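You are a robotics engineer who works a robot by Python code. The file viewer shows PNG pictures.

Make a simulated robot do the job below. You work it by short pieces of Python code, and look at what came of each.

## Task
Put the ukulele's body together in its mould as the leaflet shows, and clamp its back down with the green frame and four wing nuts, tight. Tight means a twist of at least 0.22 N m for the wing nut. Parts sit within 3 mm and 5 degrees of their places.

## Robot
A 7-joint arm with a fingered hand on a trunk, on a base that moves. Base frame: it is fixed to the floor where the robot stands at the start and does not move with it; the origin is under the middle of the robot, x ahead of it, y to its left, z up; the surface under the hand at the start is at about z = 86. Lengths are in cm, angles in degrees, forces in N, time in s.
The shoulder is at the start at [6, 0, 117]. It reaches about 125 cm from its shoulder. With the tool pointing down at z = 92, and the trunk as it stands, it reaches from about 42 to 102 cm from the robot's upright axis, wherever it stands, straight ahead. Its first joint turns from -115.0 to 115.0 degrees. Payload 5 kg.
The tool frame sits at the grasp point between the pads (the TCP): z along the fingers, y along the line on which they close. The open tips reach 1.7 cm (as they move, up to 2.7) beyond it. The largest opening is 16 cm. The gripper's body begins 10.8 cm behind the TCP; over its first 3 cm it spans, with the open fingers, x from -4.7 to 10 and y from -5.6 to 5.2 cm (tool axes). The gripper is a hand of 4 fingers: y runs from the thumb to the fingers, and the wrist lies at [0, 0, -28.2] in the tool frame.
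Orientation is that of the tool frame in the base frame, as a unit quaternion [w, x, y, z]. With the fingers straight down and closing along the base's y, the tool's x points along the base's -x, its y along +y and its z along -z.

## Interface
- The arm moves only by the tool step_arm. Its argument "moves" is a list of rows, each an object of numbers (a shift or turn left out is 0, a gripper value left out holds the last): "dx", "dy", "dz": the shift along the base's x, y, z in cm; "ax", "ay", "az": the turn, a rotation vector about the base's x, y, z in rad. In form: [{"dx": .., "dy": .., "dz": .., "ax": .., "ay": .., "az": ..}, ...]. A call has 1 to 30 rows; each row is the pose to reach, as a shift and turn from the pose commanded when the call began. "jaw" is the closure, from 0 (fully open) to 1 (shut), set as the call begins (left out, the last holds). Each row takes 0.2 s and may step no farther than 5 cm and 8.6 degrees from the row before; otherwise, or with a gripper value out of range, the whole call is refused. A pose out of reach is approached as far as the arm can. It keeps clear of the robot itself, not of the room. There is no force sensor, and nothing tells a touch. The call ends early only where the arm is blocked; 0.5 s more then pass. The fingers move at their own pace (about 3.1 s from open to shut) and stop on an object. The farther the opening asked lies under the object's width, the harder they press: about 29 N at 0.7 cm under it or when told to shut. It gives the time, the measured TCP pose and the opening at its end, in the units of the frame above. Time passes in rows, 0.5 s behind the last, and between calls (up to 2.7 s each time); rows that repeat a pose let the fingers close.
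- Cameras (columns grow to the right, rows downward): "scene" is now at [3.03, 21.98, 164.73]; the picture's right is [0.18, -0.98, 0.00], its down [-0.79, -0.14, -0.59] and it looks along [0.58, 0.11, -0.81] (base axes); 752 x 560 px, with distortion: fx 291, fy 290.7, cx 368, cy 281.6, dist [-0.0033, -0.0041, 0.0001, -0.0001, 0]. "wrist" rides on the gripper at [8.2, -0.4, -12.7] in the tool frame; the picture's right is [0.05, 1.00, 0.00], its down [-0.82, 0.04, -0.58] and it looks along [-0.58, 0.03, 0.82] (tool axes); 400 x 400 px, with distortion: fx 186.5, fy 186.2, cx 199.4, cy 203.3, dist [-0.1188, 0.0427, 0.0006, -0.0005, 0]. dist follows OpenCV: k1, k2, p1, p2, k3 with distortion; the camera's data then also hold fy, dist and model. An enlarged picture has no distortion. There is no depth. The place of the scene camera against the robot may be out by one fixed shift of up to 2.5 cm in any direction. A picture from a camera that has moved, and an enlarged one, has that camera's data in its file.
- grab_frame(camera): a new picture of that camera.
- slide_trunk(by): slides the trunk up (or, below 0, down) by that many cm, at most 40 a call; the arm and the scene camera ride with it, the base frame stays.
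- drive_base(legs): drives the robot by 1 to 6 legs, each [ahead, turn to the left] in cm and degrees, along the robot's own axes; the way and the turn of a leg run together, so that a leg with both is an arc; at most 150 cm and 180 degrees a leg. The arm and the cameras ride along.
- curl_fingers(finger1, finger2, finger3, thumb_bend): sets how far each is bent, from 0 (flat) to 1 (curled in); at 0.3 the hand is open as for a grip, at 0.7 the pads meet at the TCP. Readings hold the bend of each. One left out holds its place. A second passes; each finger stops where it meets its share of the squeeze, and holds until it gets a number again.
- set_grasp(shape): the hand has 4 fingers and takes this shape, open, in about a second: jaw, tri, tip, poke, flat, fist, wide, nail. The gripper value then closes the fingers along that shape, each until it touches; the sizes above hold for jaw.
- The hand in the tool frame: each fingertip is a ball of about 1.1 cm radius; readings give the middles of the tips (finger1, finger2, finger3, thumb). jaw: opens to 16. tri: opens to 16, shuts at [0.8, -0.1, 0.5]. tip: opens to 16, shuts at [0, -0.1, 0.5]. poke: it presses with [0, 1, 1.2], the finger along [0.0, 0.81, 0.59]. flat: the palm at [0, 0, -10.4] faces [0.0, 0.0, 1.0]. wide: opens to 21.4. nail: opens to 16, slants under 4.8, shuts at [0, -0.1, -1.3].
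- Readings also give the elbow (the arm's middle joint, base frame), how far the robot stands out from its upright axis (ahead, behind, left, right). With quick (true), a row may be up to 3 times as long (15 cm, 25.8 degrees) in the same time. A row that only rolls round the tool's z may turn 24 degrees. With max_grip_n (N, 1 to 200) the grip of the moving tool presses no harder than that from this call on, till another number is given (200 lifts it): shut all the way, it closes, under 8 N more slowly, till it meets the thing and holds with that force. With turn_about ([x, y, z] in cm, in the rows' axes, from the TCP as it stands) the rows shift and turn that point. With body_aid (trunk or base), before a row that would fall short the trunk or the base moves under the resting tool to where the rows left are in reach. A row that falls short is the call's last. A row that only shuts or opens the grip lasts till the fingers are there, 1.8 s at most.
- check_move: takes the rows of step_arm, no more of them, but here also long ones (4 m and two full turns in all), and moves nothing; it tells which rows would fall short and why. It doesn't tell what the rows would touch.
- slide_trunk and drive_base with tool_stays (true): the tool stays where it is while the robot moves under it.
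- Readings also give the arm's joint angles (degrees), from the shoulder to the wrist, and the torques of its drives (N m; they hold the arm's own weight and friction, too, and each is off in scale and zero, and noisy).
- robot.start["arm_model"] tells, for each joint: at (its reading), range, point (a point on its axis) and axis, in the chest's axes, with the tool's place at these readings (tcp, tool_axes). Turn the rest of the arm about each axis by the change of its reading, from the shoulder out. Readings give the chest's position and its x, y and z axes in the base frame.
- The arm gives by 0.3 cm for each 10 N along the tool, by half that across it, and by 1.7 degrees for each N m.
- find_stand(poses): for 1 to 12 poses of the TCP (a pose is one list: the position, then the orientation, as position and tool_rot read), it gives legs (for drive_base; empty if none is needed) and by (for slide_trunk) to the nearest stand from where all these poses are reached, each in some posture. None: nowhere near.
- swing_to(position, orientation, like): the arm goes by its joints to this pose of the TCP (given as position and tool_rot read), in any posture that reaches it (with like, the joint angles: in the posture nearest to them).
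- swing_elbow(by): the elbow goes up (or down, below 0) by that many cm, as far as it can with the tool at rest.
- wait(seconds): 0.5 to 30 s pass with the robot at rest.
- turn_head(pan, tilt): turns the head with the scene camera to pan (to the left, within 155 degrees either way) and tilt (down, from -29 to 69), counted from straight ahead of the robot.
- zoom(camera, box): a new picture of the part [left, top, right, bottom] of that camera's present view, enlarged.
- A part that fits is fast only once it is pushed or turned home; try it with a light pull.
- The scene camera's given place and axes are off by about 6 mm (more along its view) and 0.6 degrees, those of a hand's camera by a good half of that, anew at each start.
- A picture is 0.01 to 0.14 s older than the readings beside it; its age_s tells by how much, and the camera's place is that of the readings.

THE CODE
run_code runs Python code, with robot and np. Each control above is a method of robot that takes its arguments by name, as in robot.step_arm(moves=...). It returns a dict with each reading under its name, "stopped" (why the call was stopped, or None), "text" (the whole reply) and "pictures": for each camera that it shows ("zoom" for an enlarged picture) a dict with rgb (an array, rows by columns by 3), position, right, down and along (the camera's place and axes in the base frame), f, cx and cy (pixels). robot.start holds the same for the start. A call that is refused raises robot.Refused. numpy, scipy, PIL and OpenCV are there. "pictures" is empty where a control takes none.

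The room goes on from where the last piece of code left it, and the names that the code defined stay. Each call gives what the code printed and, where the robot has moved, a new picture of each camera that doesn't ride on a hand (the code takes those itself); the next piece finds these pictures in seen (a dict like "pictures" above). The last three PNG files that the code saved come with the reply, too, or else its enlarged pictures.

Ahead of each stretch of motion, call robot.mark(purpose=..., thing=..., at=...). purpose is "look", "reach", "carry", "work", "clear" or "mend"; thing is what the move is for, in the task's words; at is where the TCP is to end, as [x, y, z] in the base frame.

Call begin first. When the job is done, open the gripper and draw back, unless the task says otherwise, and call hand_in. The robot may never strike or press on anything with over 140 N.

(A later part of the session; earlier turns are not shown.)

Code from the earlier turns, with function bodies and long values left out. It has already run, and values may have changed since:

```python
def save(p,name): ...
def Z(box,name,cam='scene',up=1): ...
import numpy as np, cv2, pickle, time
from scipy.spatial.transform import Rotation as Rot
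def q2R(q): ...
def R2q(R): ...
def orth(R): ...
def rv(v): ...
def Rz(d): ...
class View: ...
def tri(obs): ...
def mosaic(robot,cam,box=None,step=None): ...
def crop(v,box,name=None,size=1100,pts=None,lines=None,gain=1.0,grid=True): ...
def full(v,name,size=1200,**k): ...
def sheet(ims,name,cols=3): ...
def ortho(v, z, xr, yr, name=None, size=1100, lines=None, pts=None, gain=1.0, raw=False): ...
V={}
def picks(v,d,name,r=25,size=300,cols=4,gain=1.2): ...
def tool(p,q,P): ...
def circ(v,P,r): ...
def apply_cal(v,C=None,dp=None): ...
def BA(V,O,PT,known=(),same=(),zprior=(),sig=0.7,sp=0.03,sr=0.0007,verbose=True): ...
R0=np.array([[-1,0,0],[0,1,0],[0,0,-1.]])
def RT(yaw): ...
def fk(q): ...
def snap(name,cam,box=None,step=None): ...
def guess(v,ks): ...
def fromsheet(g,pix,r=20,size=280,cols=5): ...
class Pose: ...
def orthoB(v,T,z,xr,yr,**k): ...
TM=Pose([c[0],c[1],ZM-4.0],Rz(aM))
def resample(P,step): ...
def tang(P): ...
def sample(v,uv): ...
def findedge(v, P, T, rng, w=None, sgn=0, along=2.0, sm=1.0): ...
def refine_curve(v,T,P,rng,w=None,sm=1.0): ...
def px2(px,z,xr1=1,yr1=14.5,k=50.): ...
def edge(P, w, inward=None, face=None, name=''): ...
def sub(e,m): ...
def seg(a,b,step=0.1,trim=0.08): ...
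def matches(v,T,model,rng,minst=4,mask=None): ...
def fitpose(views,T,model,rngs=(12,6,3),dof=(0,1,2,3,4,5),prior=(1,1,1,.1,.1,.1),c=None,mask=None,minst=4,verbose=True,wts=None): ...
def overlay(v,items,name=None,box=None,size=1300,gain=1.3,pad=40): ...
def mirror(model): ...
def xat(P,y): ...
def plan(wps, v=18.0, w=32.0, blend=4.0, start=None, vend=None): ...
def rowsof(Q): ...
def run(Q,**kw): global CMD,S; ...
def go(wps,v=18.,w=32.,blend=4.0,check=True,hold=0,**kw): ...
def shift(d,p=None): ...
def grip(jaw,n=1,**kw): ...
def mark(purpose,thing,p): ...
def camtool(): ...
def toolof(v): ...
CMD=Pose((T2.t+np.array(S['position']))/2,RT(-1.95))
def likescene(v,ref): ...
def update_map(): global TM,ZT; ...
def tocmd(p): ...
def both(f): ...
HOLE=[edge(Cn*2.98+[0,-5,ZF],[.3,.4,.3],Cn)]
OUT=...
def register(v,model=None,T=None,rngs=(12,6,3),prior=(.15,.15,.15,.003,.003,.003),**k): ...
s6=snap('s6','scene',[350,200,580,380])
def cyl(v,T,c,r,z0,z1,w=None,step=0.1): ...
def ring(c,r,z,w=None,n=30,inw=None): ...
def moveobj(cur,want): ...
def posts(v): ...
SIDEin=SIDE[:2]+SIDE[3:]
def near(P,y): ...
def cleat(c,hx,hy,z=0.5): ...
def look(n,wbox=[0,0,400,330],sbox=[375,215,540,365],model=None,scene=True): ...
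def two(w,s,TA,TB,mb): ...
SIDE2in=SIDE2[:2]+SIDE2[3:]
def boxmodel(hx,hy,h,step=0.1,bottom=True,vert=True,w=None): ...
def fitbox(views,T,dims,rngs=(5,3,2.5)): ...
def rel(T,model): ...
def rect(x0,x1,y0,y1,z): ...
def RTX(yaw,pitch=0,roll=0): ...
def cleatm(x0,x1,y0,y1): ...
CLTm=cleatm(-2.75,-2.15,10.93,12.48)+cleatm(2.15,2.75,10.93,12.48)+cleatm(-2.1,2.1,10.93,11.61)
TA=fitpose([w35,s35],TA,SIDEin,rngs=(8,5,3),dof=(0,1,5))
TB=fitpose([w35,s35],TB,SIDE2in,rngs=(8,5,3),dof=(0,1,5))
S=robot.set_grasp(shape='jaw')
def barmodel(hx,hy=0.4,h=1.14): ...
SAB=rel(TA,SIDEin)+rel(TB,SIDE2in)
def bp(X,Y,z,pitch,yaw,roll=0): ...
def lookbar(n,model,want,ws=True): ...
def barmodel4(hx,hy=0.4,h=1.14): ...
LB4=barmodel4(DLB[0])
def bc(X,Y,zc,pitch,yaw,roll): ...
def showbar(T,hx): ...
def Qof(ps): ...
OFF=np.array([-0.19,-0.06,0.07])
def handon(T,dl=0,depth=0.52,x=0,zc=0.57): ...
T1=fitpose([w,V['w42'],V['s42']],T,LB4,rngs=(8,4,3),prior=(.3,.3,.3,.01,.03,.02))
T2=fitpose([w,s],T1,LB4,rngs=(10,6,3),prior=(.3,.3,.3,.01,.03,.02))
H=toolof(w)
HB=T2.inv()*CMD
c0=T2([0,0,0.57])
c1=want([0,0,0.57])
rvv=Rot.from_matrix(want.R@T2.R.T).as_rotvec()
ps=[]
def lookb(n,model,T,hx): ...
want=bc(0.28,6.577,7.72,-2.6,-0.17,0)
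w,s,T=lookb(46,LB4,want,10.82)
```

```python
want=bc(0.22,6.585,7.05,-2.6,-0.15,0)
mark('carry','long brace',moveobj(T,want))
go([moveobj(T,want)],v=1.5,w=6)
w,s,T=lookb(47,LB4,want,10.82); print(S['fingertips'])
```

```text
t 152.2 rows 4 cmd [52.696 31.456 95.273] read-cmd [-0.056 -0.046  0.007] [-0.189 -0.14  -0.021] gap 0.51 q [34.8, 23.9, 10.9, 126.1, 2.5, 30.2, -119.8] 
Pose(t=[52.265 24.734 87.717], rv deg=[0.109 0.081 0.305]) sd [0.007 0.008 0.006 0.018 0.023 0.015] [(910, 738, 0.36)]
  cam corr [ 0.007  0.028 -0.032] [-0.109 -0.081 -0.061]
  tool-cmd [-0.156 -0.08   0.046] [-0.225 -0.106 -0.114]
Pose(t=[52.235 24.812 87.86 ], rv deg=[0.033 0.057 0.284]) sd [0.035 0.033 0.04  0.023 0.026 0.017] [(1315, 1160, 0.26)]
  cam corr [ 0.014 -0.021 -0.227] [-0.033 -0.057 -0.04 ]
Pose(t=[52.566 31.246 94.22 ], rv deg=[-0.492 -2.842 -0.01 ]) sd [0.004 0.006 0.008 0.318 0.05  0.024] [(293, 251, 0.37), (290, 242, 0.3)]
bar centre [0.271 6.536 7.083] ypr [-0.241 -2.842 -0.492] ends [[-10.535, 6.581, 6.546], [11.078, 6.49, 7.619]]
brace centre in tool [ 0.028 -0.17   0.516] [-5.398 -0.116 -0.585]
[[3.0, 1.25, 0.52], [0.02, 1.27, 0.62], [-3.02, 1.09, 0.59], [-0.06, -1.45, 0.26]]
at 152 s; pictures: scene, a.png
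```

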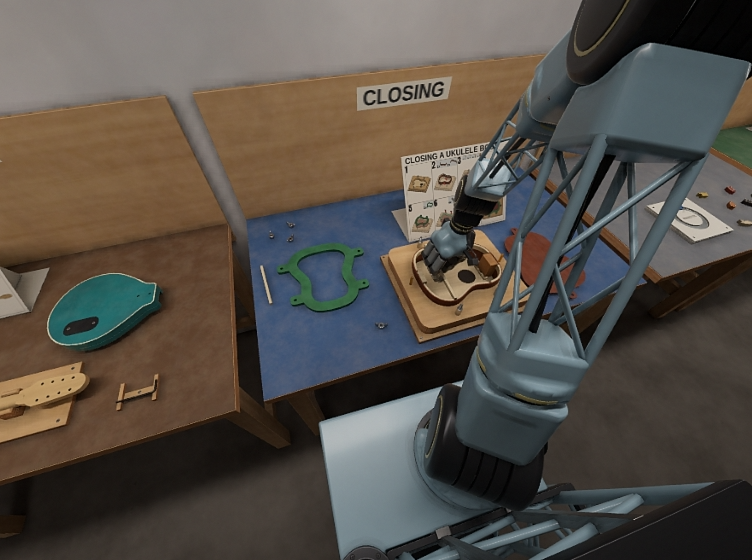

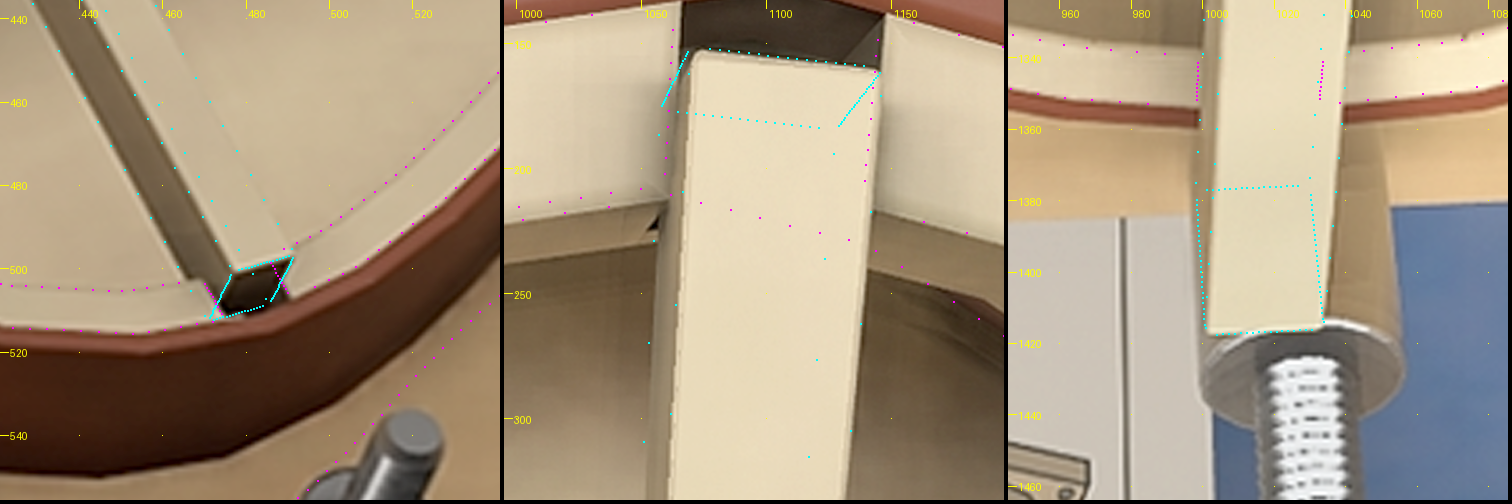

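```python
want=bc(-0.04,6.585,6.85,-2.2,-0.15,0)
go([moveobj(T,want)],v=1.0,w=3)
w,s,T=lookb(48,LB4,want,10.82); print(S['fingertips'])
TA2=fitpose([w,s],TA,SIDEin,rngs=(6,3),prior=(.2,.2,.05,.005,.005,.01)); TB2=fitpose([w,s],TB,SIDE2in,rngs=(6,3),prior=(.2,.2,.05,.005,.005,.01)); print(TM.inv()*TA2,TM.inv()*TB2)
```

```text
t 153.0 rows 3 cmd [52.39 31.5  95.04] read-cmd [ 0.   -0.14 -0.02] [ 0.117 -0.204 -0.091] gap 0.5 q [35.3, 24.4, 11.1, 125.9, 2.8, 30.9, -120.3] 
Pose(t=[52.267 24.765 87.723], rv deg=[0.051 0.042 0.381]) sd [0.006 0.008 0.006 0.018 0.022 0.015] [(902, 736, 0.31)]
  cam corr [ 0.025 -0.012 -0.027] [-0.051 -0.042 -0.137]
  tool-cmd [-0.087 -0.106  0.061] [-0.015 -0.155 -0.201]
Pose(t=[52.23  24.794 87.85 ], rv deg=[0.039 0.059 0.278]) sd [0.035 0.033 0.04  0.023 0.025 0.017] [(1328, 1168, 0.26)]
  cam corr [ 0.011 -0.    -0.223] [-0.038 -0.059 -0.034]
Pose(t=[52.324 31.286 94.001], rv deg=[ 0.592 -2.184 -0.016]) sd [0.003 0.005 0.007 0.246 0.048 0.022] [(283, 252, 0.22), (271, 225, 0.3)]
bar centre [0.036 6.566 6.863] ypr [-0.271 -2.184  0.593] ends [[-10.776, 6.617, 6.451], [10.848, 6.515, 7.276]]
brace centre in tool [ 0.022 -0.165  0.517] [-5.017 -0.054 -0.613]
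[[3.0, 1.25, 0.52], [0.02, 1.27, 0.62], [-3.02, 1.09, 0.59], [-0.06, -1.45, 0.26]]
Pose(t=[52.347 24.743 87.731], rv deg=[0.003 0.019 0.202]) sd [0.008 0.004 0.01  0.035 0.066 0.022] [(294, 264, 0.31), (346, 318, 0.14)]
Pose(t=[52.388 24.714 87.707], rv deg=[-0.033 -0.119  0.301]) sd [0.014 0.009 0.014 0.039 0.08  0.058] [(262, 210, 0.36), (246, 232, 0.19)]
Pose(t=[0.053 0.029 0.024], rv deg=[ 0.003  0.019 -0.042]) Pose(t=[ 0.093 -0.     0.   ], rv deg=[-0.033 -0.119  0.057])
at 153 s; pictures: scene, a.png
```

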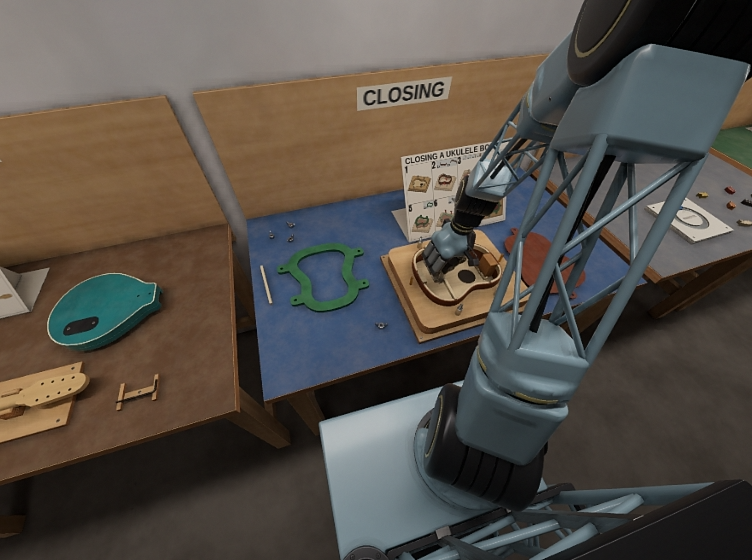

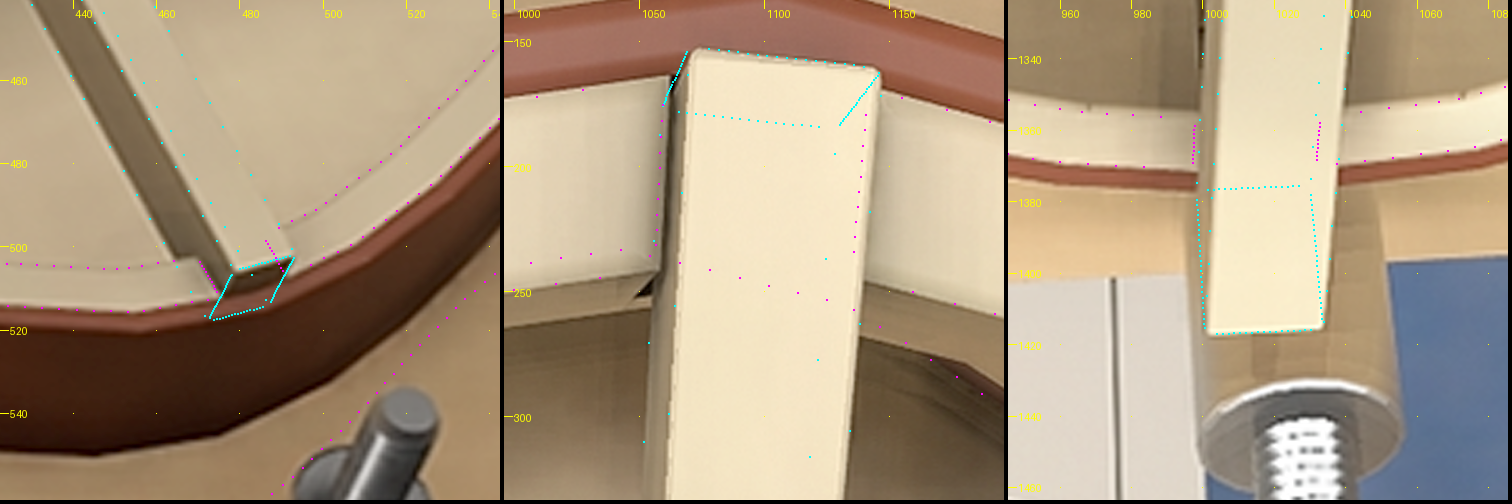

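```python
w1_=bc(-0.08,6.595,6.80,-2.1,-0.12,0.3); w2_=bc(-0.08,6.595,6.30,-0.8,-0.12,0.3)
ps=[moveobj(T,w1_),moveobj(T,w1_)]+[moveobj(T,bc(-0.08,6.595,6.80-0.5*u,-2.1+1.3*u,-0.12,0.3)) for u in (0.33,0.67,1)]
run(Qof(ps[:1]+ps[2:]))
w,s,T=lookb(49,LB4,w2_,10.82); print(S['fingertips'])
TA2=fitpose([w,s],TA,SIDEin,rngs=(6,3),prior=(.2,.2,.05,.005,.005,.01)); TB2=fitpose([w,s],TB,SIDE2in,rngs=(6,3),prior=(.2,.2,.05,.005,.005,.01)); print(TM.inv()*TA2,TM.inv()*TB2)
```

```text
t 154.2 rows 4 cmd [52.285 31.531 94.474] read-cmd [-0.175 -0.141 -0.024] [-0.062  0.125 -0.158] gap 0.48 q [33.7, 25.2, 9.9, 125.4, 1.3, 31.7, -118.5] 
Pose(t=[52.336 24.753 87.745], rv deg=[ 0.029 -0.083  0.368]) sd [0.011 0.011 0.007 0.022 0.029 0.021] [(716, 507, 0.29)]
  cam corr [-0.003 -0.011 -0.028] [-0.029  0.083 -0.124]
  tool-cmd [-0.184 -0.129  0.001] [-0.102  0.172 -0.199]
Pose(t=[52.238 24.738 87.812], rv deg=[ 0.018 -0.005  0.248]) sd [0.037 0.036 0.046 0.025 0.028 0.019] [(1111, 822, 0.34)]
  cam corr [ 0.067  0.004 -0.115] [-0.018  0.005 -0.005]
Pose(t=[52.109 31.294 93.344], rv deg=[ 0.123 -0.327  0.278]) sd [0.01  0.005 0.009 0.253 0.048 0.023] [(232, 209, 0.17), (258, 180, 0.28)]
bar centre [-0.161  6.58   6.207] ypr [ 0.034 -0.327  0.122] ends [[-10.981, 6.573, 6.145], [10.659, 6.586, 6.269]]
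brace centre in tool [ 0.001 -0.161  0.548] [-5.111  0.098 -0.467]
[[3.0, 1.25, 0.52], [0.02, 1.27, 0.62], [-2.98, 1.07, 0.74], [-0.06, -1.45, 0.26]]
Pose(t=[52.312 24.762 87.699], rv deg=[ 0.681 -0.284 -0.142]) sd [0.014 0.011 0.021 0.06  0.119 0.052] [(91, 68, 0.46), (209, 110, 0.93)]
Pose(t=[52.382 24.685 87.711], rv deg=[ 0.021 -0.084  0.292]) sd [0.013 0.008 0.012 0.037 0.076 0.054] [(275, 208, 0.25), (267, 250, 0.21)]
Pose(t=[ 0.017  0.048 -0.008], rv deg=[ 0.68  -0.286 -0.385]) Pose(t=[ 0.088 -0.029  0.004], rv deg=[ 0.021 -0.085  0.049])
at 154 s; pictures: scene, a.png
```

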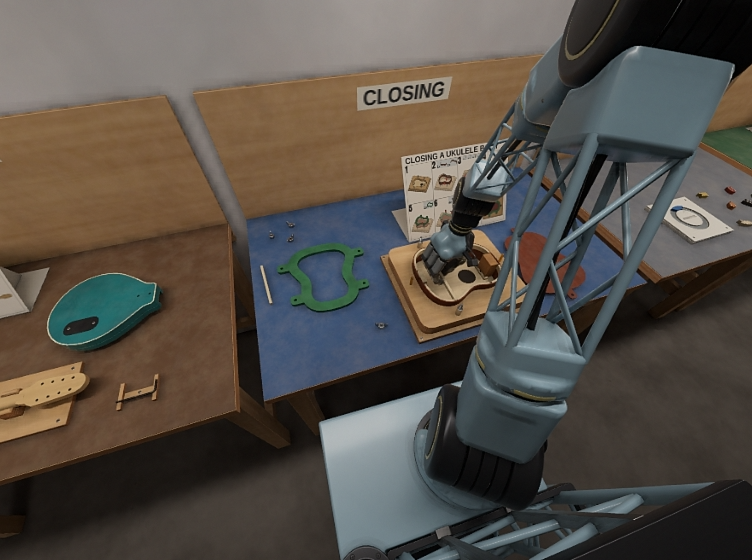

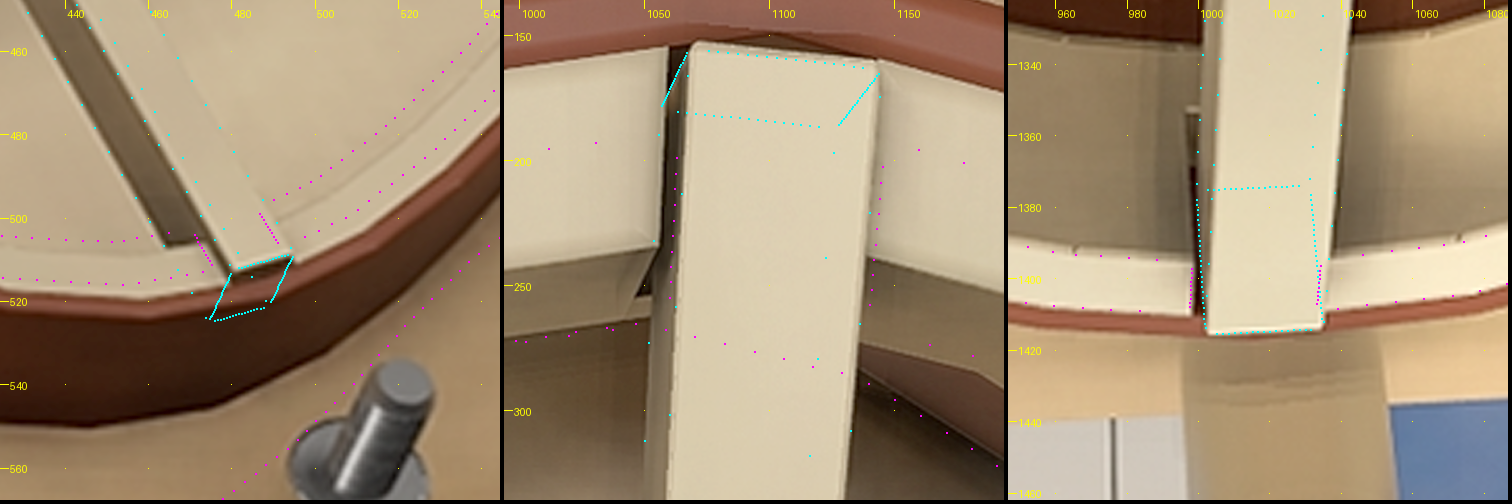

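```python
w.pos,w.R
register(w,HOLE+OUT[1:4]+CLTm+rel(TM.inv()*TB,SIDE2in)+posts(w),rngs=(6,3),prior=(.1,.1,.1,.002,.002,.002))
register(s,HOLE+OUT+CLTm+rel(TM.inv()*TB,SIDE2in)+posts(s),rngs=(6,3),prior=(.1,.1,.1,.001,.001,.001))
TA2=fitpose([s],TM*Pose([-0.15,0.03,0],np.eye(3)),SIDEin,rngs=(6,4,3),prior=(.2,.2,.05,.005,.02,.02))
TA2=fitpose([w,s],TA2,SIDEin,rngs=(14,8,3),prior=(.2,.2,.2,.01,.02,.02)); print(TM.inv()*TA2)
T=fitpose([w,s],T,LB4,rngs=(10,6,3),prior=(.3,.3,.3,.06,.03,.02)); showbar(T,10.82)
overlay(s,[(TA2,SIDEin),(T,LB4)],'a.png',box=[180,150,760,620]); overlay(w,[(TA2,SIDEin),(T,LB4)],'b.png',box=[0,50,1700,1500])
```

```text
Pose(t=[52.305 24.713 87.703], rv deg=[-0.003  0.013  0.239]) sd [0.012 0.023 0.008 0.046 0.033 0.032] [(372, 292, 0.25)]
  cam corr [-0.016 -0.001  0.003] [ 0.003 -0.013  0.005]
  tool-cmd [-0.197 -0.128  0.005] [-0.099  0.158 -0.194]
Pose(t=[52.278 24.746 87.742], rv deg=[0.019 0.018 0.254]) sd [0.04  0.038 0.051 0.028 0.03  0.019] [(698, 604, 0.24)]
  cam corr [ 0.     0.002 -0.065] [-0.019 -0.018 -0.01 ]
Pose(t=[52.456 24.526 87.745], rv deg=[ 0.093 -1.673  0.234]) sd [0.043 0.036 0.045 0.065 0.205 0.055] [(304, 280, 0.16)]
Pose(t=[52.306 24.738 88.023], rv deg=[ 0.375 -1.68   0.357]) sd [0.008 0.005 0.011 0.039 0.075 0.026] [(292, 243, 0.53), (306, 283, 0.18)]
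Pose(t=[0.012 0.024 0.316], rv deg=[ 0.372 -1.681  0.113])
Pose(t=[52.075 31.292 93.367], rv deg=[ 0.058 -0.305  0.284]) sd [0.003 0.005 0.007 0.245 0.046 0.022] [(252, 226, 0.16), (248, 187, 0.26)]
bar centre [-0.194  6.578  6.23 ] ypr [ 0.04  -0.305  0.057] ends [[-11.014, 6.571, 6.172], [10.626, 6.586, 6.288]]
at 154 s; pictures: a.png, b.png
```

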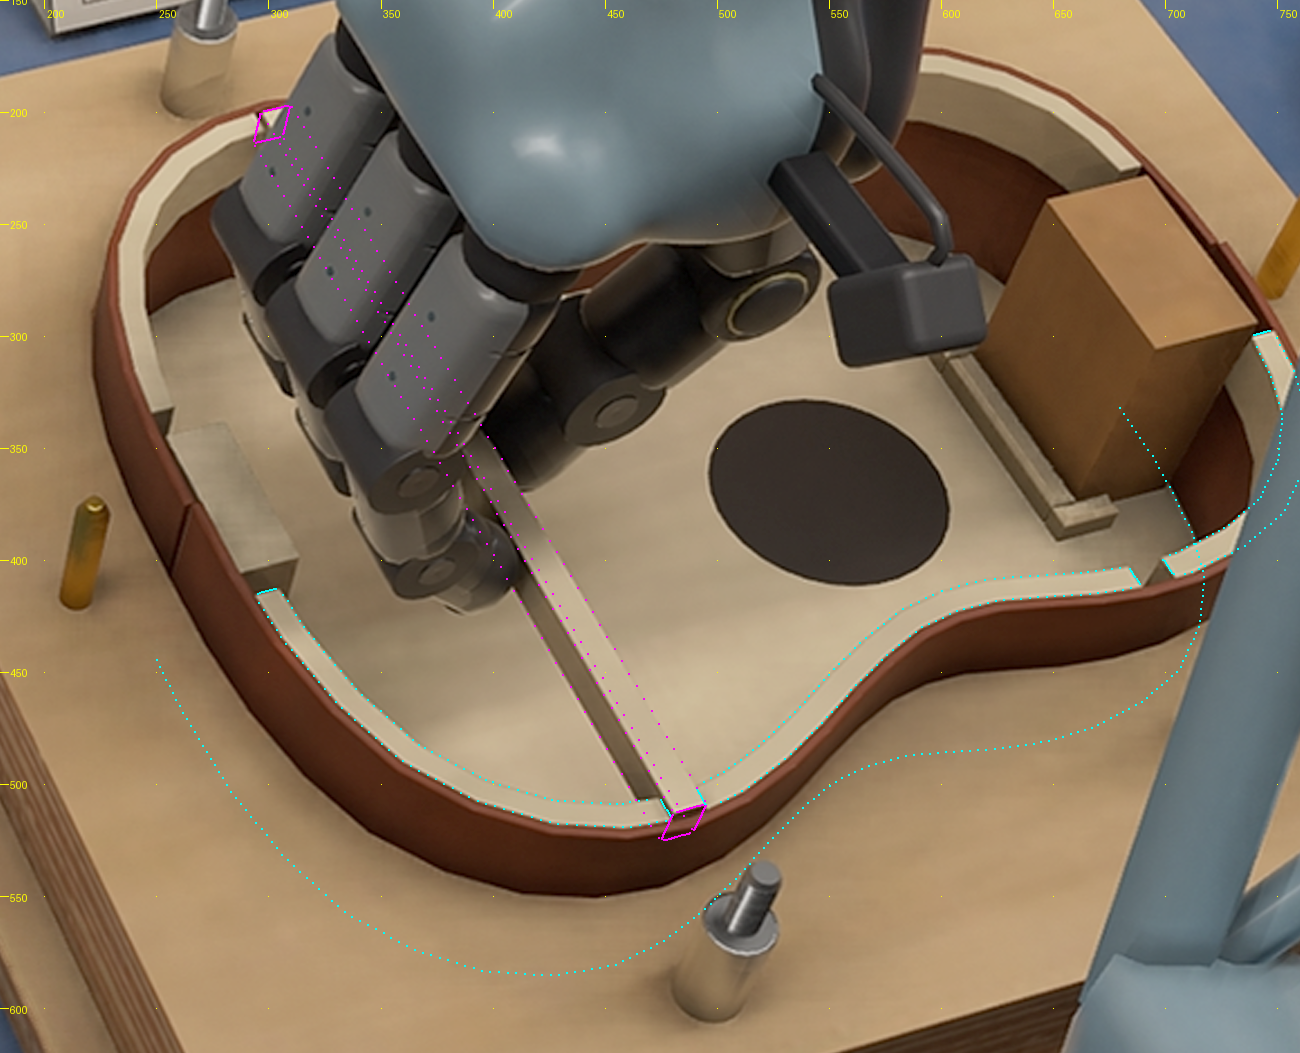

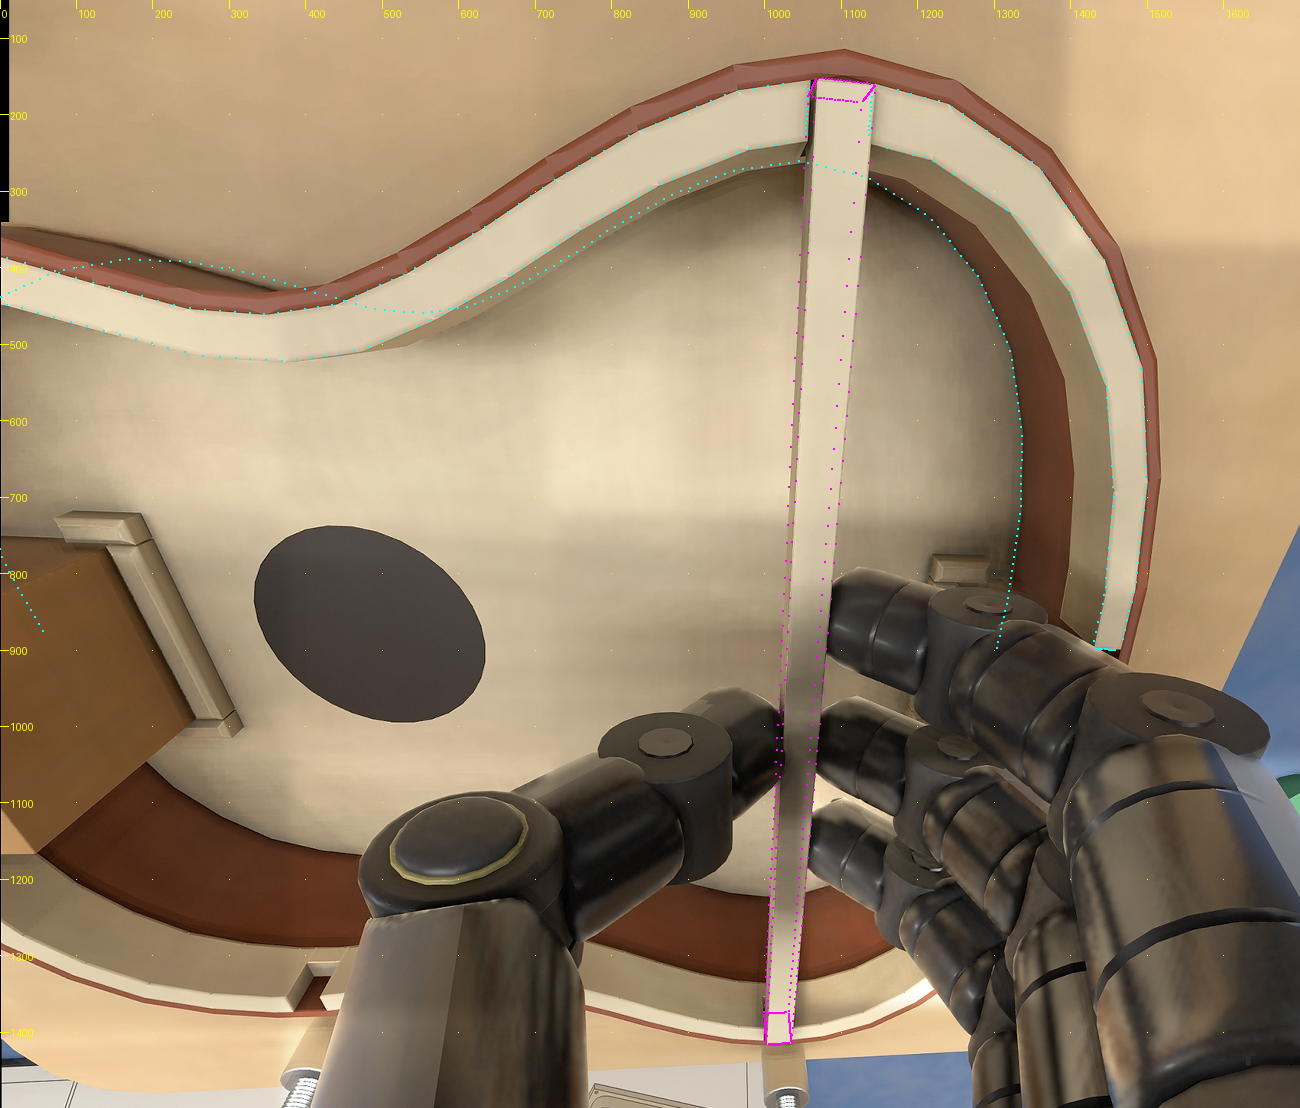

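```python
ps=[moveobj(T,bc(0.04,6.585,6.2,-0.1,-0.08,0)),moveobj(T,bc(0.06,6.585,6.08,0,-0.1,0)),moveobj(T,bc(0.06,6.585,5.95,0,-0.1,0))]
run(Qof(ps))
w,s,T=lookb(50,LB4,bc(0.05,6.585,5.95,0,-0.1,0),10.82); print(S['fingertips'])
TA2=fitpose([w,s],TA,SIDEin,rngs=(10,6,3),prior=(.2,.2,.2,.01,.02,.02)); TB2=fitpose([w,s],TB,SIDE2in,rngs=(6,3),prior=(.2,.2,.05,.005,.005,.01)); print(TM.inv()*TA2,TM.inv()*TB2)
```

```text
t 154.9 rows 3 cmd [52.542 31.539 94.192] read-cmd [-0.132 -0.169  0.038] [-0.119 -0.186  0.097] gap 0.48 q [33.5, 25.5, 9.9, 125.1, 1.2, 31.6, -118.3] 
Pose(t=[52.198 24.791 87.692], rv deg=[0.138 0.065 0.46 ]) sd [0.007 0.007 0.006 0.019 0.026 0.016] [(854, 652, 0.6)]
  cam corr [ 0.093  0.002 -0.006] [-0.138 -0.066 -0.216]
  tool-cmd [-0.063 -0.162  0.08 ] [-0.188 -0.142 -0.261]
Pose(t=[52.242 24.762 87.824], rv deg=[ 0.003 -0.027  0.248]) sd [0.038 0.034 0.045 0.024 0.028 0.019] [(1254, 1013, 0.39)]
  cam corr [ 0.092 -0.04  -0.097] [-0.003  0.027 -0.005]
Pose(t=[52.336 31.255 93.253], rv deg=[-0.021 -0.415  0.059]) sd [0.008 0.004 0.009 0.241 0.05  0.02 ] [(263, 235, 0.2), (274, 194, 0.38)]
bar centre [0.065 6.541 6.116] ypr [-0.185 -0.415 -0.021] ends [[-10.754, 6.576, 6.038], [10.885, 6.506, 6.195]]
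brace centre in tool [ 0.152 -0.161  0.435] [-5.111  0.018 -0.48 ]
[[3.0, 1.25, 0.52], [0.02, 1.27, 0.62], [-2.98, 1.07, 0.74], [-0.06, -1.45, 0.26]]
Pose(t=[52.349 24.776 87.675], rv deg=[ 0.09  -0.005  0.388]) sd [0.008 0.005 0.012 0.043 0.069 0.028] [(303, 237, 0.47), (286, 170, 0.69)]
Pose(t=[52.419 24.676 87.682], rv deg=[ 0.049 -0.197  0.354]) sd [0.013 0.008 0.013 0.038 0.083 0.056] [(276, 247, 0.42), (265, 246, 0.22)]
Pose(t=[ 0.054  0.062 -0.032], rv deg=[ 0.09  -0.006  0.144]) Pose(t=[ 0.124 -0.039 -0.025], rv deg=[ 0.049 -0.197  0.11 ])
at 155 s; pictures: scene, a.png
```

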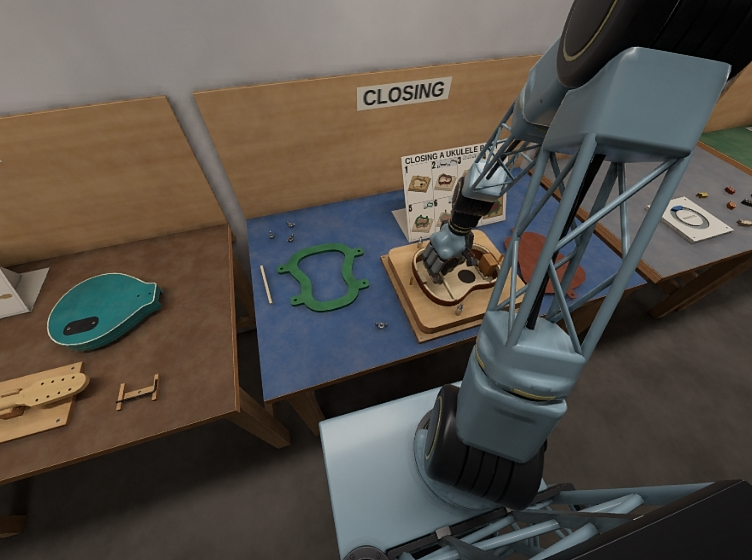

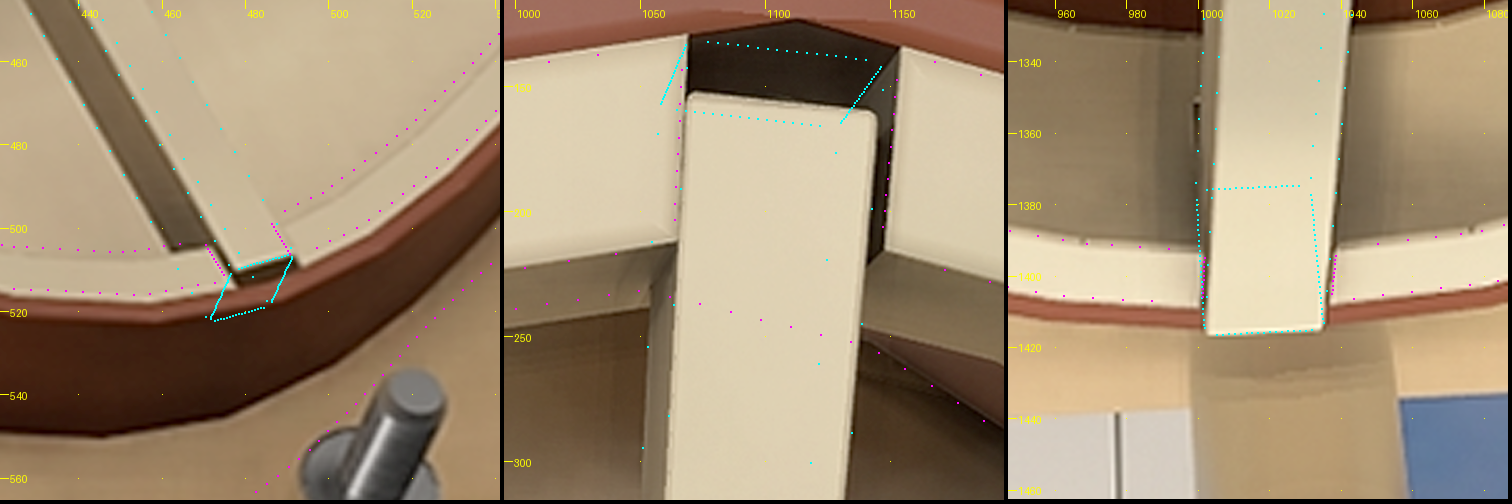

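```python
MM=HOLE+OUT+CLTm+rel(TM.inv()*TB,SIDE2in)
def resetw(w):
    t=Pose(w.tp,q2R(w.tq)); tt=Pose(CMD.t+OFF,CMD.R); C=Pose((t.t+OFF*0.5+tt.t)/2,Rot.from_matrix([t.R,tt.R]).mean().as_matrix())*camtool(); w.pos=C.t; w.R=C.R.T
resetw(w); register(w,HOLE+OUT[1:4]+CLTm+rel(TM.inv()*TB,SIDE2in)+posts(w),rngs=(10,6,3),prior=(.1,.1,.1,.002,.002,.002))
register(s,MM+posts(s),rngs=(6,3),prior=(.1,.1,.1,.001,.001,.001))
TA2=fitpose([s],TM*Pose([-0.12,0.03,0],np.eye(3)),SIDEin,rngs=(6,4,3),prior=(.2,.2,.02,.005,.01,.02))
TA2=fitpose([w,s],TA2,SIDEin,rngs=(14,8,3),prior=(.2,.2,.2,.01,.02,.02)); print(TM.inv()*TA2)
T=toolof(w)*(toolof(V['w48']).inv()*bc(0.036,6.566,6.863,-2.184,-0.271,0.593)); showbar(T,10.82)
T=fitpose([w,s],T,LB4,rngs=(10,6,3),prior=(.3,.3,.3,.06,.03,.02)); showbar(T,10.82)
overlay(s,[(TA2,SIDEin),(T,LB4)],'a.png',box=[180,150,760,620]); overlay(w,[(TA2,SIDEin),(T,LB4)],'b.png',box=[0,50,1700,1500])
```

```text
Pose(t=[52.273 24.769 87.637], rv deg=[0.028 0.106 0.315]) sd [0.012 0.022 0.008 0.043 0.031 0.032] [(360, 280, 0.23)]
  cam corr [-0.008 -0.036  0.052] [-0.028 -0.106 -0.071]
  tool-cmd [-0.191 -0.182  0.139] [-0.088 -0.199 -0.023]
Pose(t=[52.291 24.738 87.731], rv deg=[0.012 0.031 0.256]) sd [0.04  0.039 0.051 0.029 0.03  0.019] [(719, 612, 0.24)]
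  cam corr [-0.028  0.002 -0.06 ] [-0.012 -0.031 -0.012]
Pose(t=[52.281 24.726 87.703], rv deg=[-0.018 -0.087  0.566]) sd [0.036 0.022 0.02  0.053 0.186 0.053] [(308, 287, 0.19)]
Pose(t=[52.239 24.76  87.729], rv deg=[0.011 0.078 0.581]) sd [0.007 0.004 0.01  0.034 0.066 0.023] [(304, 256, 0.5), (309, 281, 0.18)]
Pose(t=[-0.055  0.046  0.022], rv deg=[0.012 0.078 0.337])
bar centre [0.069 6.525 6.093] ypr [-0.083 -0.538  0.175] ends [[-10.75, 6.541, 5.992], [10.889, 6.509, 6.195]]
Pose(t=[52.337 31.244 93.222], rv deg=[-0.026 -0.515  0.286]) sd [0.003 0.005 0.007 0.245 0.047 0.02 ] [(266, 244, 0.15), (273, 193, 0.25)]
bar centre [0.065 6.53  6.085] ypr [ 0.043 -0.515 -0.027] ends [[-10.754, 6.522, 5.988], [10.885, 6.538, 6.182]]
at 155 s; pictures: a.png, b.png
```

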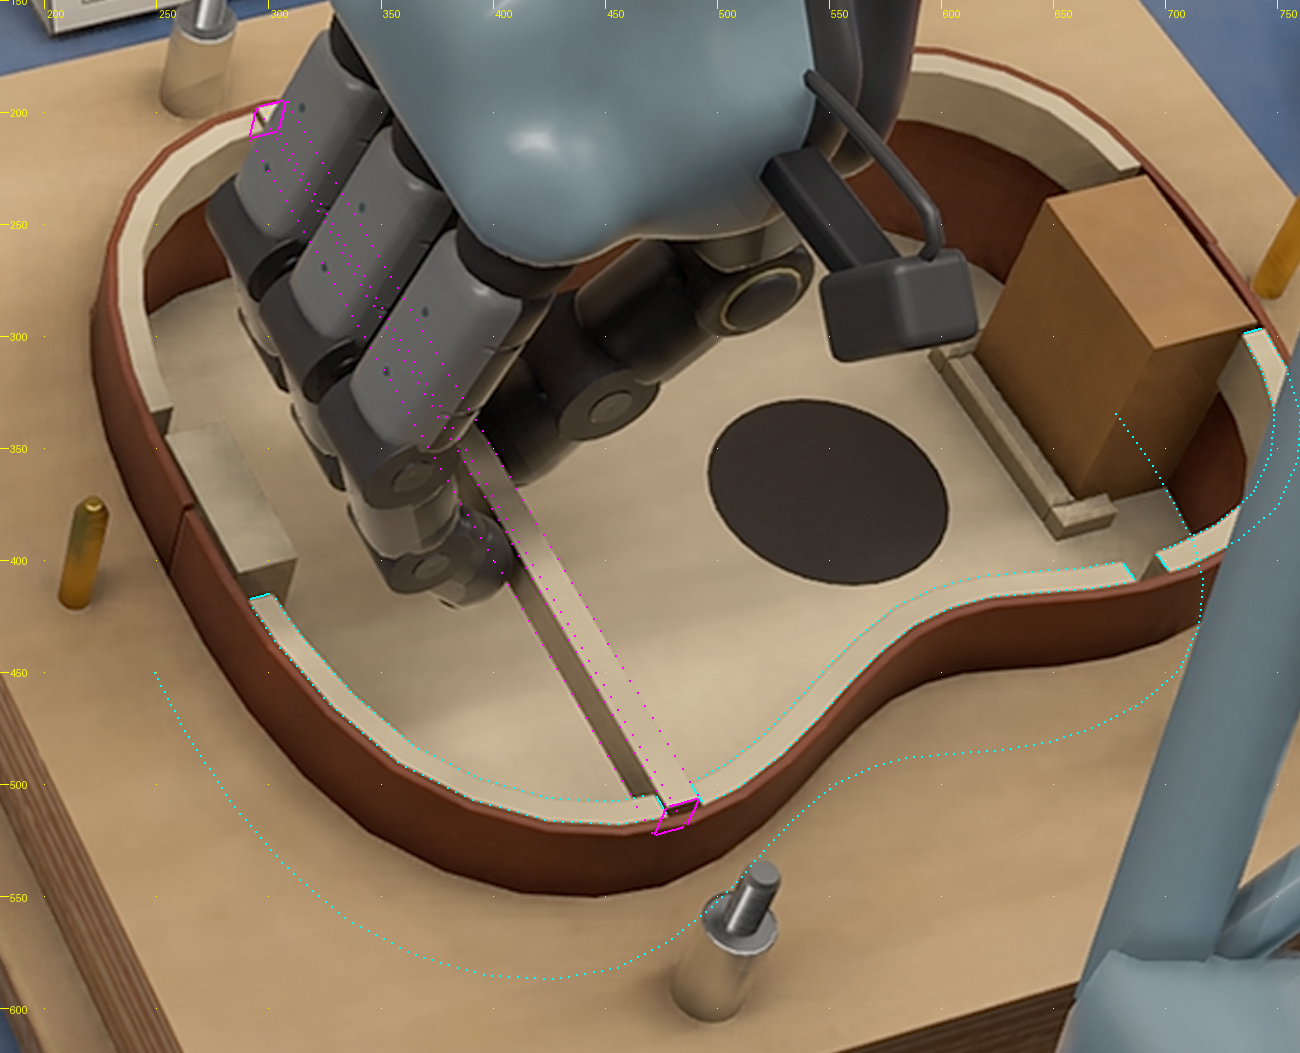

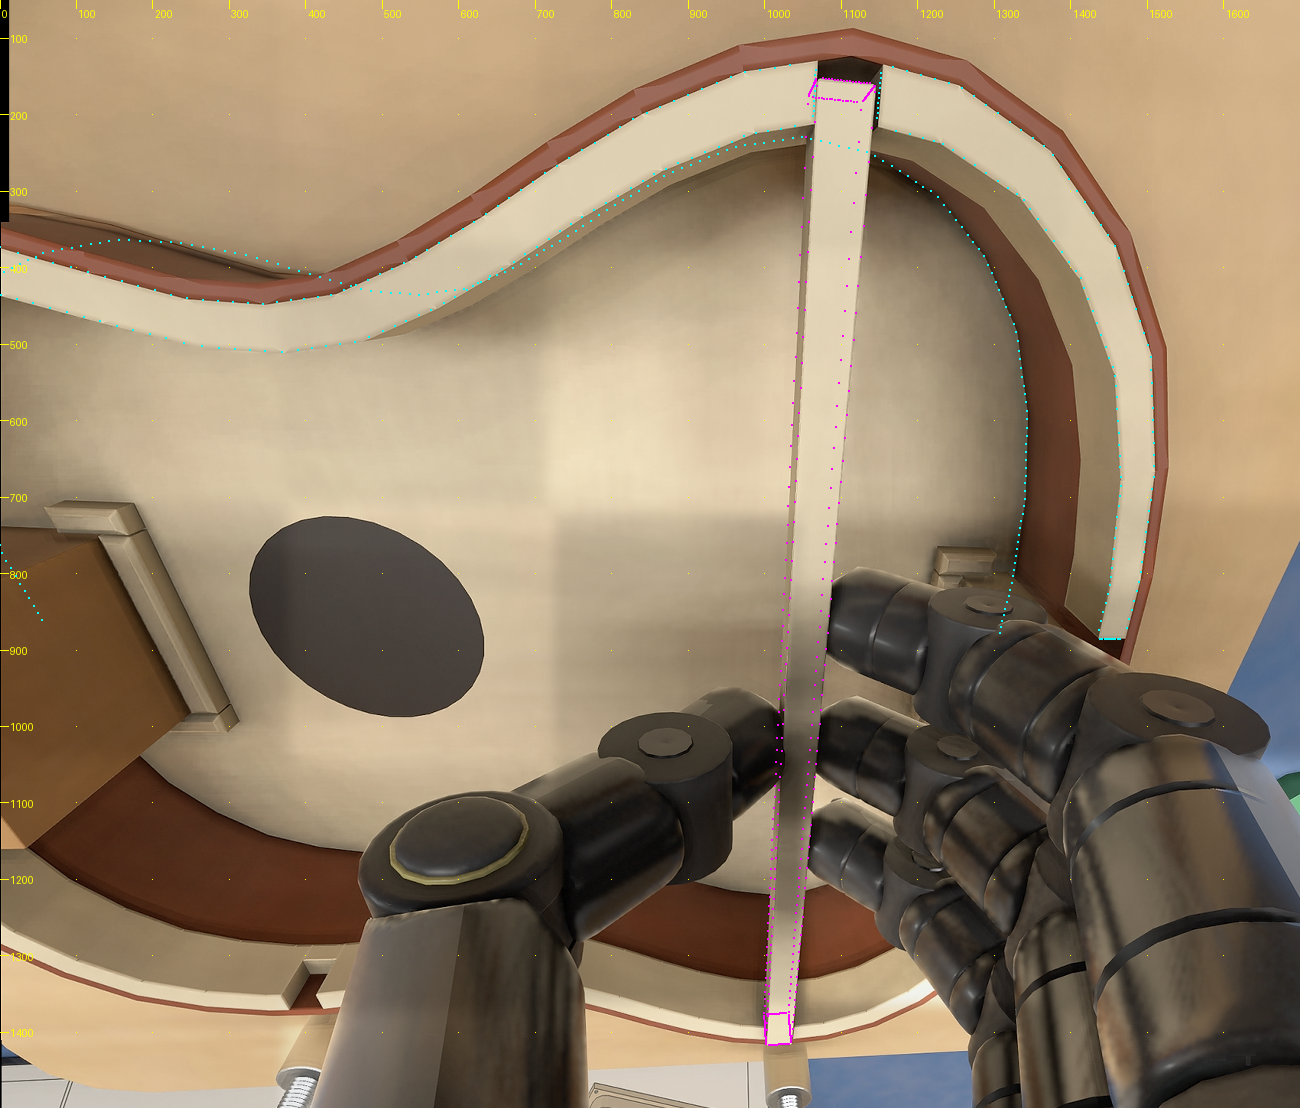

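```python
TA=TM*Pose([-0.055,0.046,0],Rz(0.337)); SAB=rel(TM.inv()*TA,SIDEin)+rel(TM.inv()*TB,SIDE2in)
ps=[moveobj(T,bc(0.01,6.57,6.0,-0.2,0,0)),moveobj(T,bc(0.01,6.58,5.90,0,0,0))]
mark('carry','long brace',ps[-1]); run(Qof(ps))
mark('clear','long brace',shift([0,0,6]))
grip(0.86,3)
w,s,T=lookb(51,LB4,bc(0.03,6.57,5.93,0,-0.1,0),10.82)
for k,v in V.items():
    if hasattr(v,'S') and k[0]=='w': print(k,v.S['t'],v.S['shape'],v.S['finger_gap'],v.S['fingertips'])
```

```text
t 155.6 rows 2 cmd [52.491 31.589 94.006] read-cmd [-0.061 -0.189  0.134] [-0.032 -0.238  0.046] gap 0.48 q [33.3, 25.8, 9.7, 124.9, 1.0, 31.9, -118.0] 
t 157.4 rows 3 cmd [52.491 31.589 94.006] read-cmd [-0.191 -0.139  0.184] [-0.032 -0.238  0.046] gap 2.27 q [33.3, 25.9, 9.7, 124.9, 1.0, 31.9, -118.0] 
tips [[2.96, 2.07, 0.76], [-0.03, 2.05, 0.6], [-2.95, 2.24, 0.7], [0.03, -2.49, 0.38]] bend [0.64, 0.65, 0.64, 0.64]
Pose(t=[52.306 24.712 87.696], rv deg=[-0.005  0.09   0.219]) sd [0.012 0.022 0.008 0.044 0.031 0.034] [(349, 273, 0.24)]
  cam corr [-0.043 -0.004 -0.001] [ 0.005 -0.09   0.024]
  tool-cmd [-0.199 -0.091  0.079] [ 0.021 -0.249  0.003]
Pose(t=[52.246 24.772 87.829], rv deg=[0.013 0.012 0.255]) sd [0.04  0.038 0.051 0.028 0.03  0.019] [(725, 624, 0.23)]
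  cam corr [ 0.042 -0.031 -0.142] [-0.013 -0.012 -0.011]
Pose(t=[52.28  31.348 93.055], rv deg=[ 0.006 -0.011  0.413]) sd [0.003 0.004 0.007 0.227 0.048 0.02 ] [(284, 248, 0.14), (231, 167, 0.2)]
bar centre [0.014 6.634 5.918] ypr [ 0.17  -0.011  0.006] ends [[-10.806, 6.602, 5.916], [10.834, 6.666, 5.92]]
brace centre in tool [ 0.014 -0.192  0.444] [-5.32   0.022 -0.346]
w1 15.3 jaw 15.99 [[3.0, 9.06, 0.66], [0.05, 8.96, 0.68], [-2.97, 9.02, 0.59], [-0.04, -9.13, 0.39]]
w2 16.2 jaw 15.99 [[3.0, 9.06, 0.66], [0.05, 8.96, 0.68], [-2.97, 9.02, 0.59], [-0.04, -9.13, 0.39]]
w3 19.1 jaw 4.15 [[2.99, 2.97, 0.6], [-0.04, 2.96, 0.66], [-2.95, 3.0, 0.55], [-0.07, -3.27, 0.44]]
w4 20.7 jaw 4.13 [[2.99, 2.97, 0.6], [-0.04, 2.96, 0.66], [-2.95, 3.0, 0.55], [-0.07, -3.27, 0.44]]
w5 24.0 jaw 0.61 [[3.01, 1.25, 0.66], [0.01, 1.22, 0.58], [-3.05, 1.26, 0.6], [0.0, -1.42, 0.32]]
w6 28.2 jaw 0.56 [[3.01, 1.25, 0.66], [0.01, 1.22, 0.58], [-3.05, 1.26, 0.6], [0.0, -1.42, 0.32]]
w7 29.8 jaw 0.56 [[3.01, 1.25, 0.66], [0.01, 1.22, 0.58], [-3.05, 1.26, 0.6], [0.0, -1.42, 0.32]]
w8 31.8 jaw 0.56 [[3.01, 1.25, 0.66], [0.01, 1.22, 0.58], [-3.05, 1.26, 0.6], [0.0, -1.42, 0.32]]
w9 34.0 jaw 4.0 [[2.97, 2.61, 0.59], [0.01, 2.75, 0.53], [-3.06, 2.55, 0.57], [-0.04, -3.5, 0.38]]
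w10 38.5 jaw 3.35 [[3.11, 2.68, 0.58], [0.01, 2.75, 0.53], [-3.05, 2.77, 0.59], [0.04, -3.02, 0.4]]
w11 41.1 jaw 1.14 [[3.0, 1.79, 0.72], [0.02, 0.89, 0.68], [-2.98, 1.71, 0.61], [0.02, -2.13, 0.55]]
w12 45.5 jaw 1.05 [[3.01, 1.5, 0.54], [-0.05, 0.91, 0.71], [-2.98, 1.71, 0.61], [-0.04, -1.83, 0.42]]
w13 47.0 jaw 1.05 [[3.01, 1.5, 0.54], [-0.05, 0.91, 0.71], [-2.98, 1.71, 0.61], [-0.04, -1.83, 0.42]]
w14 48.7 jaw 1.05 [[3.01, 1.5, 0.54], [-0.05, 0.91, 0.71], [-2.98, 1.71, 0.61], [-0.04, -1.83, 0.42]]
w15 50.6 jaw 1.05 [[3.01, 1.5, 0.54], [-0.05, 0.91, 0.71], [-2.98, 1.71, 0.61], [-0.04, -1.83, 0.42]]
w16 52.0 jaw 2.48 [[3.06, 2.31, 0.74], [0.0, 2.22, 0.64], [-2.96, 2.33, 0.65], [0.04, -2.53, 0.46]]
w17 59.9 nail 3.83 [[3.02, 12.06, -1.16], [0.06, 2.94, -1.1], [-2.96, 12.48, -1.48], [-0.06, -3.32, -1.47]]
w18 66.6 tri 6.41 [[2.97, 4.16, 0.58], [-0.05, 4.16, 0.57], [-2.96, 12.48, -1.48], [-0.04, -4.55, 0.37]]
w19 69.9 tri 3.79 [[2.97, 1.09, 0.6], [-0.05, 3.56, 0.68], [-2.96, 12.48, -1.48], [-0.1, -3.78, 0.46]]
w20 76.3 tri 3.08 [[2.96, -0.05, 0.19], [0.06, 3.57, 0.73], [-3.06, 9.87, 0.46], [-0.03, -3.24, 0.4]]
w21 76.8 tri 3.08 [[2.96, -0.05, 0.19], [0.06, 3.57, 0.73], [-3.06, 9.87, 0.46], [-0.03, -3.24, 0.4]]
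w22 77.7 tri 3.08 [[2.96, -0.05, 0.19], [0.06, 3.57, 0.73], [-3.06, 9.87, 0.46], [-0.03, -3.24, 0.4]]
w23 81.6 tri 3.08 [[2.96, -0.05, 0.19], [0.06, 3.57, 0.73], [-2.99, 9.9, 0.31], [-0.03, -3.24, 0.4]]
w24 83.0 tri 3.08 [[2.96, -0.05, 0.19], [0.06, 3.57, 0.73], [-2.99, 9.82, 0.35], [-0.03, -3.24, 0.4]]
w25 84.5 tri 3.08 [[2.96, -0.05, 0.19], [0.06, 3.57, 0.73], [-2.99, 9.82, 0.35], [-0.03, -3.24, 0.4]]
w26 88.8 tri 5.95 [[2.97, 3.96, 0.56], [0.04, 4.21, 0.68], [-2.94, 12.44, -1.49], [-0.03, -4.3, 0.33]]
w27 93.2 tri 5.68 [[2.97, 3.96, 0.56], [-0.02, 3.91, 0.74], [-2.94, 12.44, -1.49], [-0.01, -4.13, 0.46]]
w28 101.9 tip 2.92 [[2.98, 12.47, -1.4], [-0.01, 2.48, 0.6], [-2.96, 11.88, -0.94], [0.05, -2.74, 0.35]]
w29 104.0 tip 2.96 [[2.95, 12.38, -1.51], [-0.01, 2.48, 0.6], [-2.99, 12.24, -1.17], [-0.01, -2.8, 0.44]]
w30 107.8 tip 1.06 [[2.98, 9.51, 0.4], [0.02, 1.6, 0.64], [-3.03, 9.46, 0.38], [0.03, -1.69, 0.46]]
w31 112.4 tip 1.06 [[2.98, 9.51, 0.4], [0.02, 1.6, 0.64], [-3.03, 9.46, 0.38], [0.03, -1.69, 0.46]]
w32 113.9 tip 1.13 [[2.98, 9.51, 0.4], [0.01, 1.44, 0.55], [-3.03, 9.46, 0.38], [0.03, -1.69, 0.46]]
w33 115.0 tip 1.08 [[2.98, 9.51, 0.4], [0.01, 1.62, 0.6], [-3.03, 9.46, 0.38], [0.03, -1.69, 0.46]]
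w34 115.8 tip 1.08 [[2.98, 9.51, 0.4], [0.01, 1.62, 0.6], [-3.03, 9.46, 0.38], [0.03, -1.69, 0.46]]
w35 119.1 tip 2.13 [[3.03, 12.49, -1.58], [-0.03, 1.97, 0.6], [-3.02, 12.38, -1.5], [-0.03, -2.27, 0.44]]
w36 127.1 jaw 2.1 [[2.95, 1.94, 0.58], [0.03, 2.01, 0.61], [-3.03, 2.01, 0.63], [0.01, -2.28, 0.41]]
w37 128.2 jaw 2.11 [[2.97, 2.12, 0.58], [0.03, 2.01, 0.61], [-3.0, 2.08, 0.64], [0.01, -2.28, 0.41]]
w38 131.5 jaw 0.36 [[2.96, 1.24, 0.6], [0.04, 1.07, 0.63], [-2.98, 1.17, 0.56], [-0.04, -1.54, 0.36]]
w39 136.2 jaw 0.34 [[2.96, 1.24, 0.6], [0.04, 1.07, 0.63], [-2.98, 1.17, 0.56], [-0.04, -1.54, 0.36]]
w40 138.3 jaw 0.0 [[3.07, 0.88, 0.48], [0.0, 0.68, 0.59], [-3.01, 0.66, 0.55], [-0.05, -1.07, 0.28]]
w41 140.9 jaw 3.2 [[2.96, 2.58, 0.54], [-0.02, 2.58, 0.62], [-2.91, 2.57, 0.79], [0.01, -2.86, 0.43]]
w42 140.9 jaw 3.2 [[2.96, 2.58, 0.54], [-0.02, 2.58, 0.62], [-2.91, 2.57, 0.79], [0.01, -2.86, 0.43]]
w43 144.2 jaw 3.26 [[2.97, 2.74, 0.65], [-0.02, 2.58, 0.62], [-2.91, 2.57, 0.79], [0.01, -2.86, 0.43]]
w44 146.9 jaw 0.58 [[3.0, 1.25, 0.52], [0.01, 1.21, 0.61], [-2.99, 1.18, 0.65], [0.08, -1.46, 0.32]]
w45 150.1 jaw 0.59 [[3.0, 1.25, 0.52], [0.08, 1.16, 0.57], [-3.02, 1.09, 0.59], [0.06, -1.59, 0.44]]
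w46 151.1 jaw 0.51 [[3.0, 1.25, 0.52], [0.02, 1.27, 0.62], [-3.02, 1.09, 0.59], [-0.06, -1.45, 0.26]]
w47 152.2 jaw 0.51 [[3.0, 1.25, 0.52], [0.02, 1.27, 0.62], [-3.02, 1.09, 0.59], [-0.06, -1.45, 0.26]]
w48 153.0 jaw 0.5 [[3.0, 1.25, 0.52], [0.02, 1.27, 0.62], [-3.02, 1.09, 0.59], [-0.06, -1.45, 0.26]]
w49 154.2 jaw 0.48 [[3.0, 1.25, 0.52], [0.02, 1.27, 0.62], [-2.98, 1.07, 0.74], [-0.06, -1.45, 0.26]]
w50 154.9 jaw 0.48 [[3.0, 1.25, 0.52], [0.02, 1.27, 0.62], [-2.98, 1.07, 0.74], [-0.06, -1.45, 0.26]]
w51 157.4 jaw 2.27 [[2.96, 2.07, 0.76], [-0.03, 2.05, 0.6], [-2.95, 2.24, 0.7], [0.03, -2.49, 0.38]]
at 157 s; pictures: scene, a.png
```

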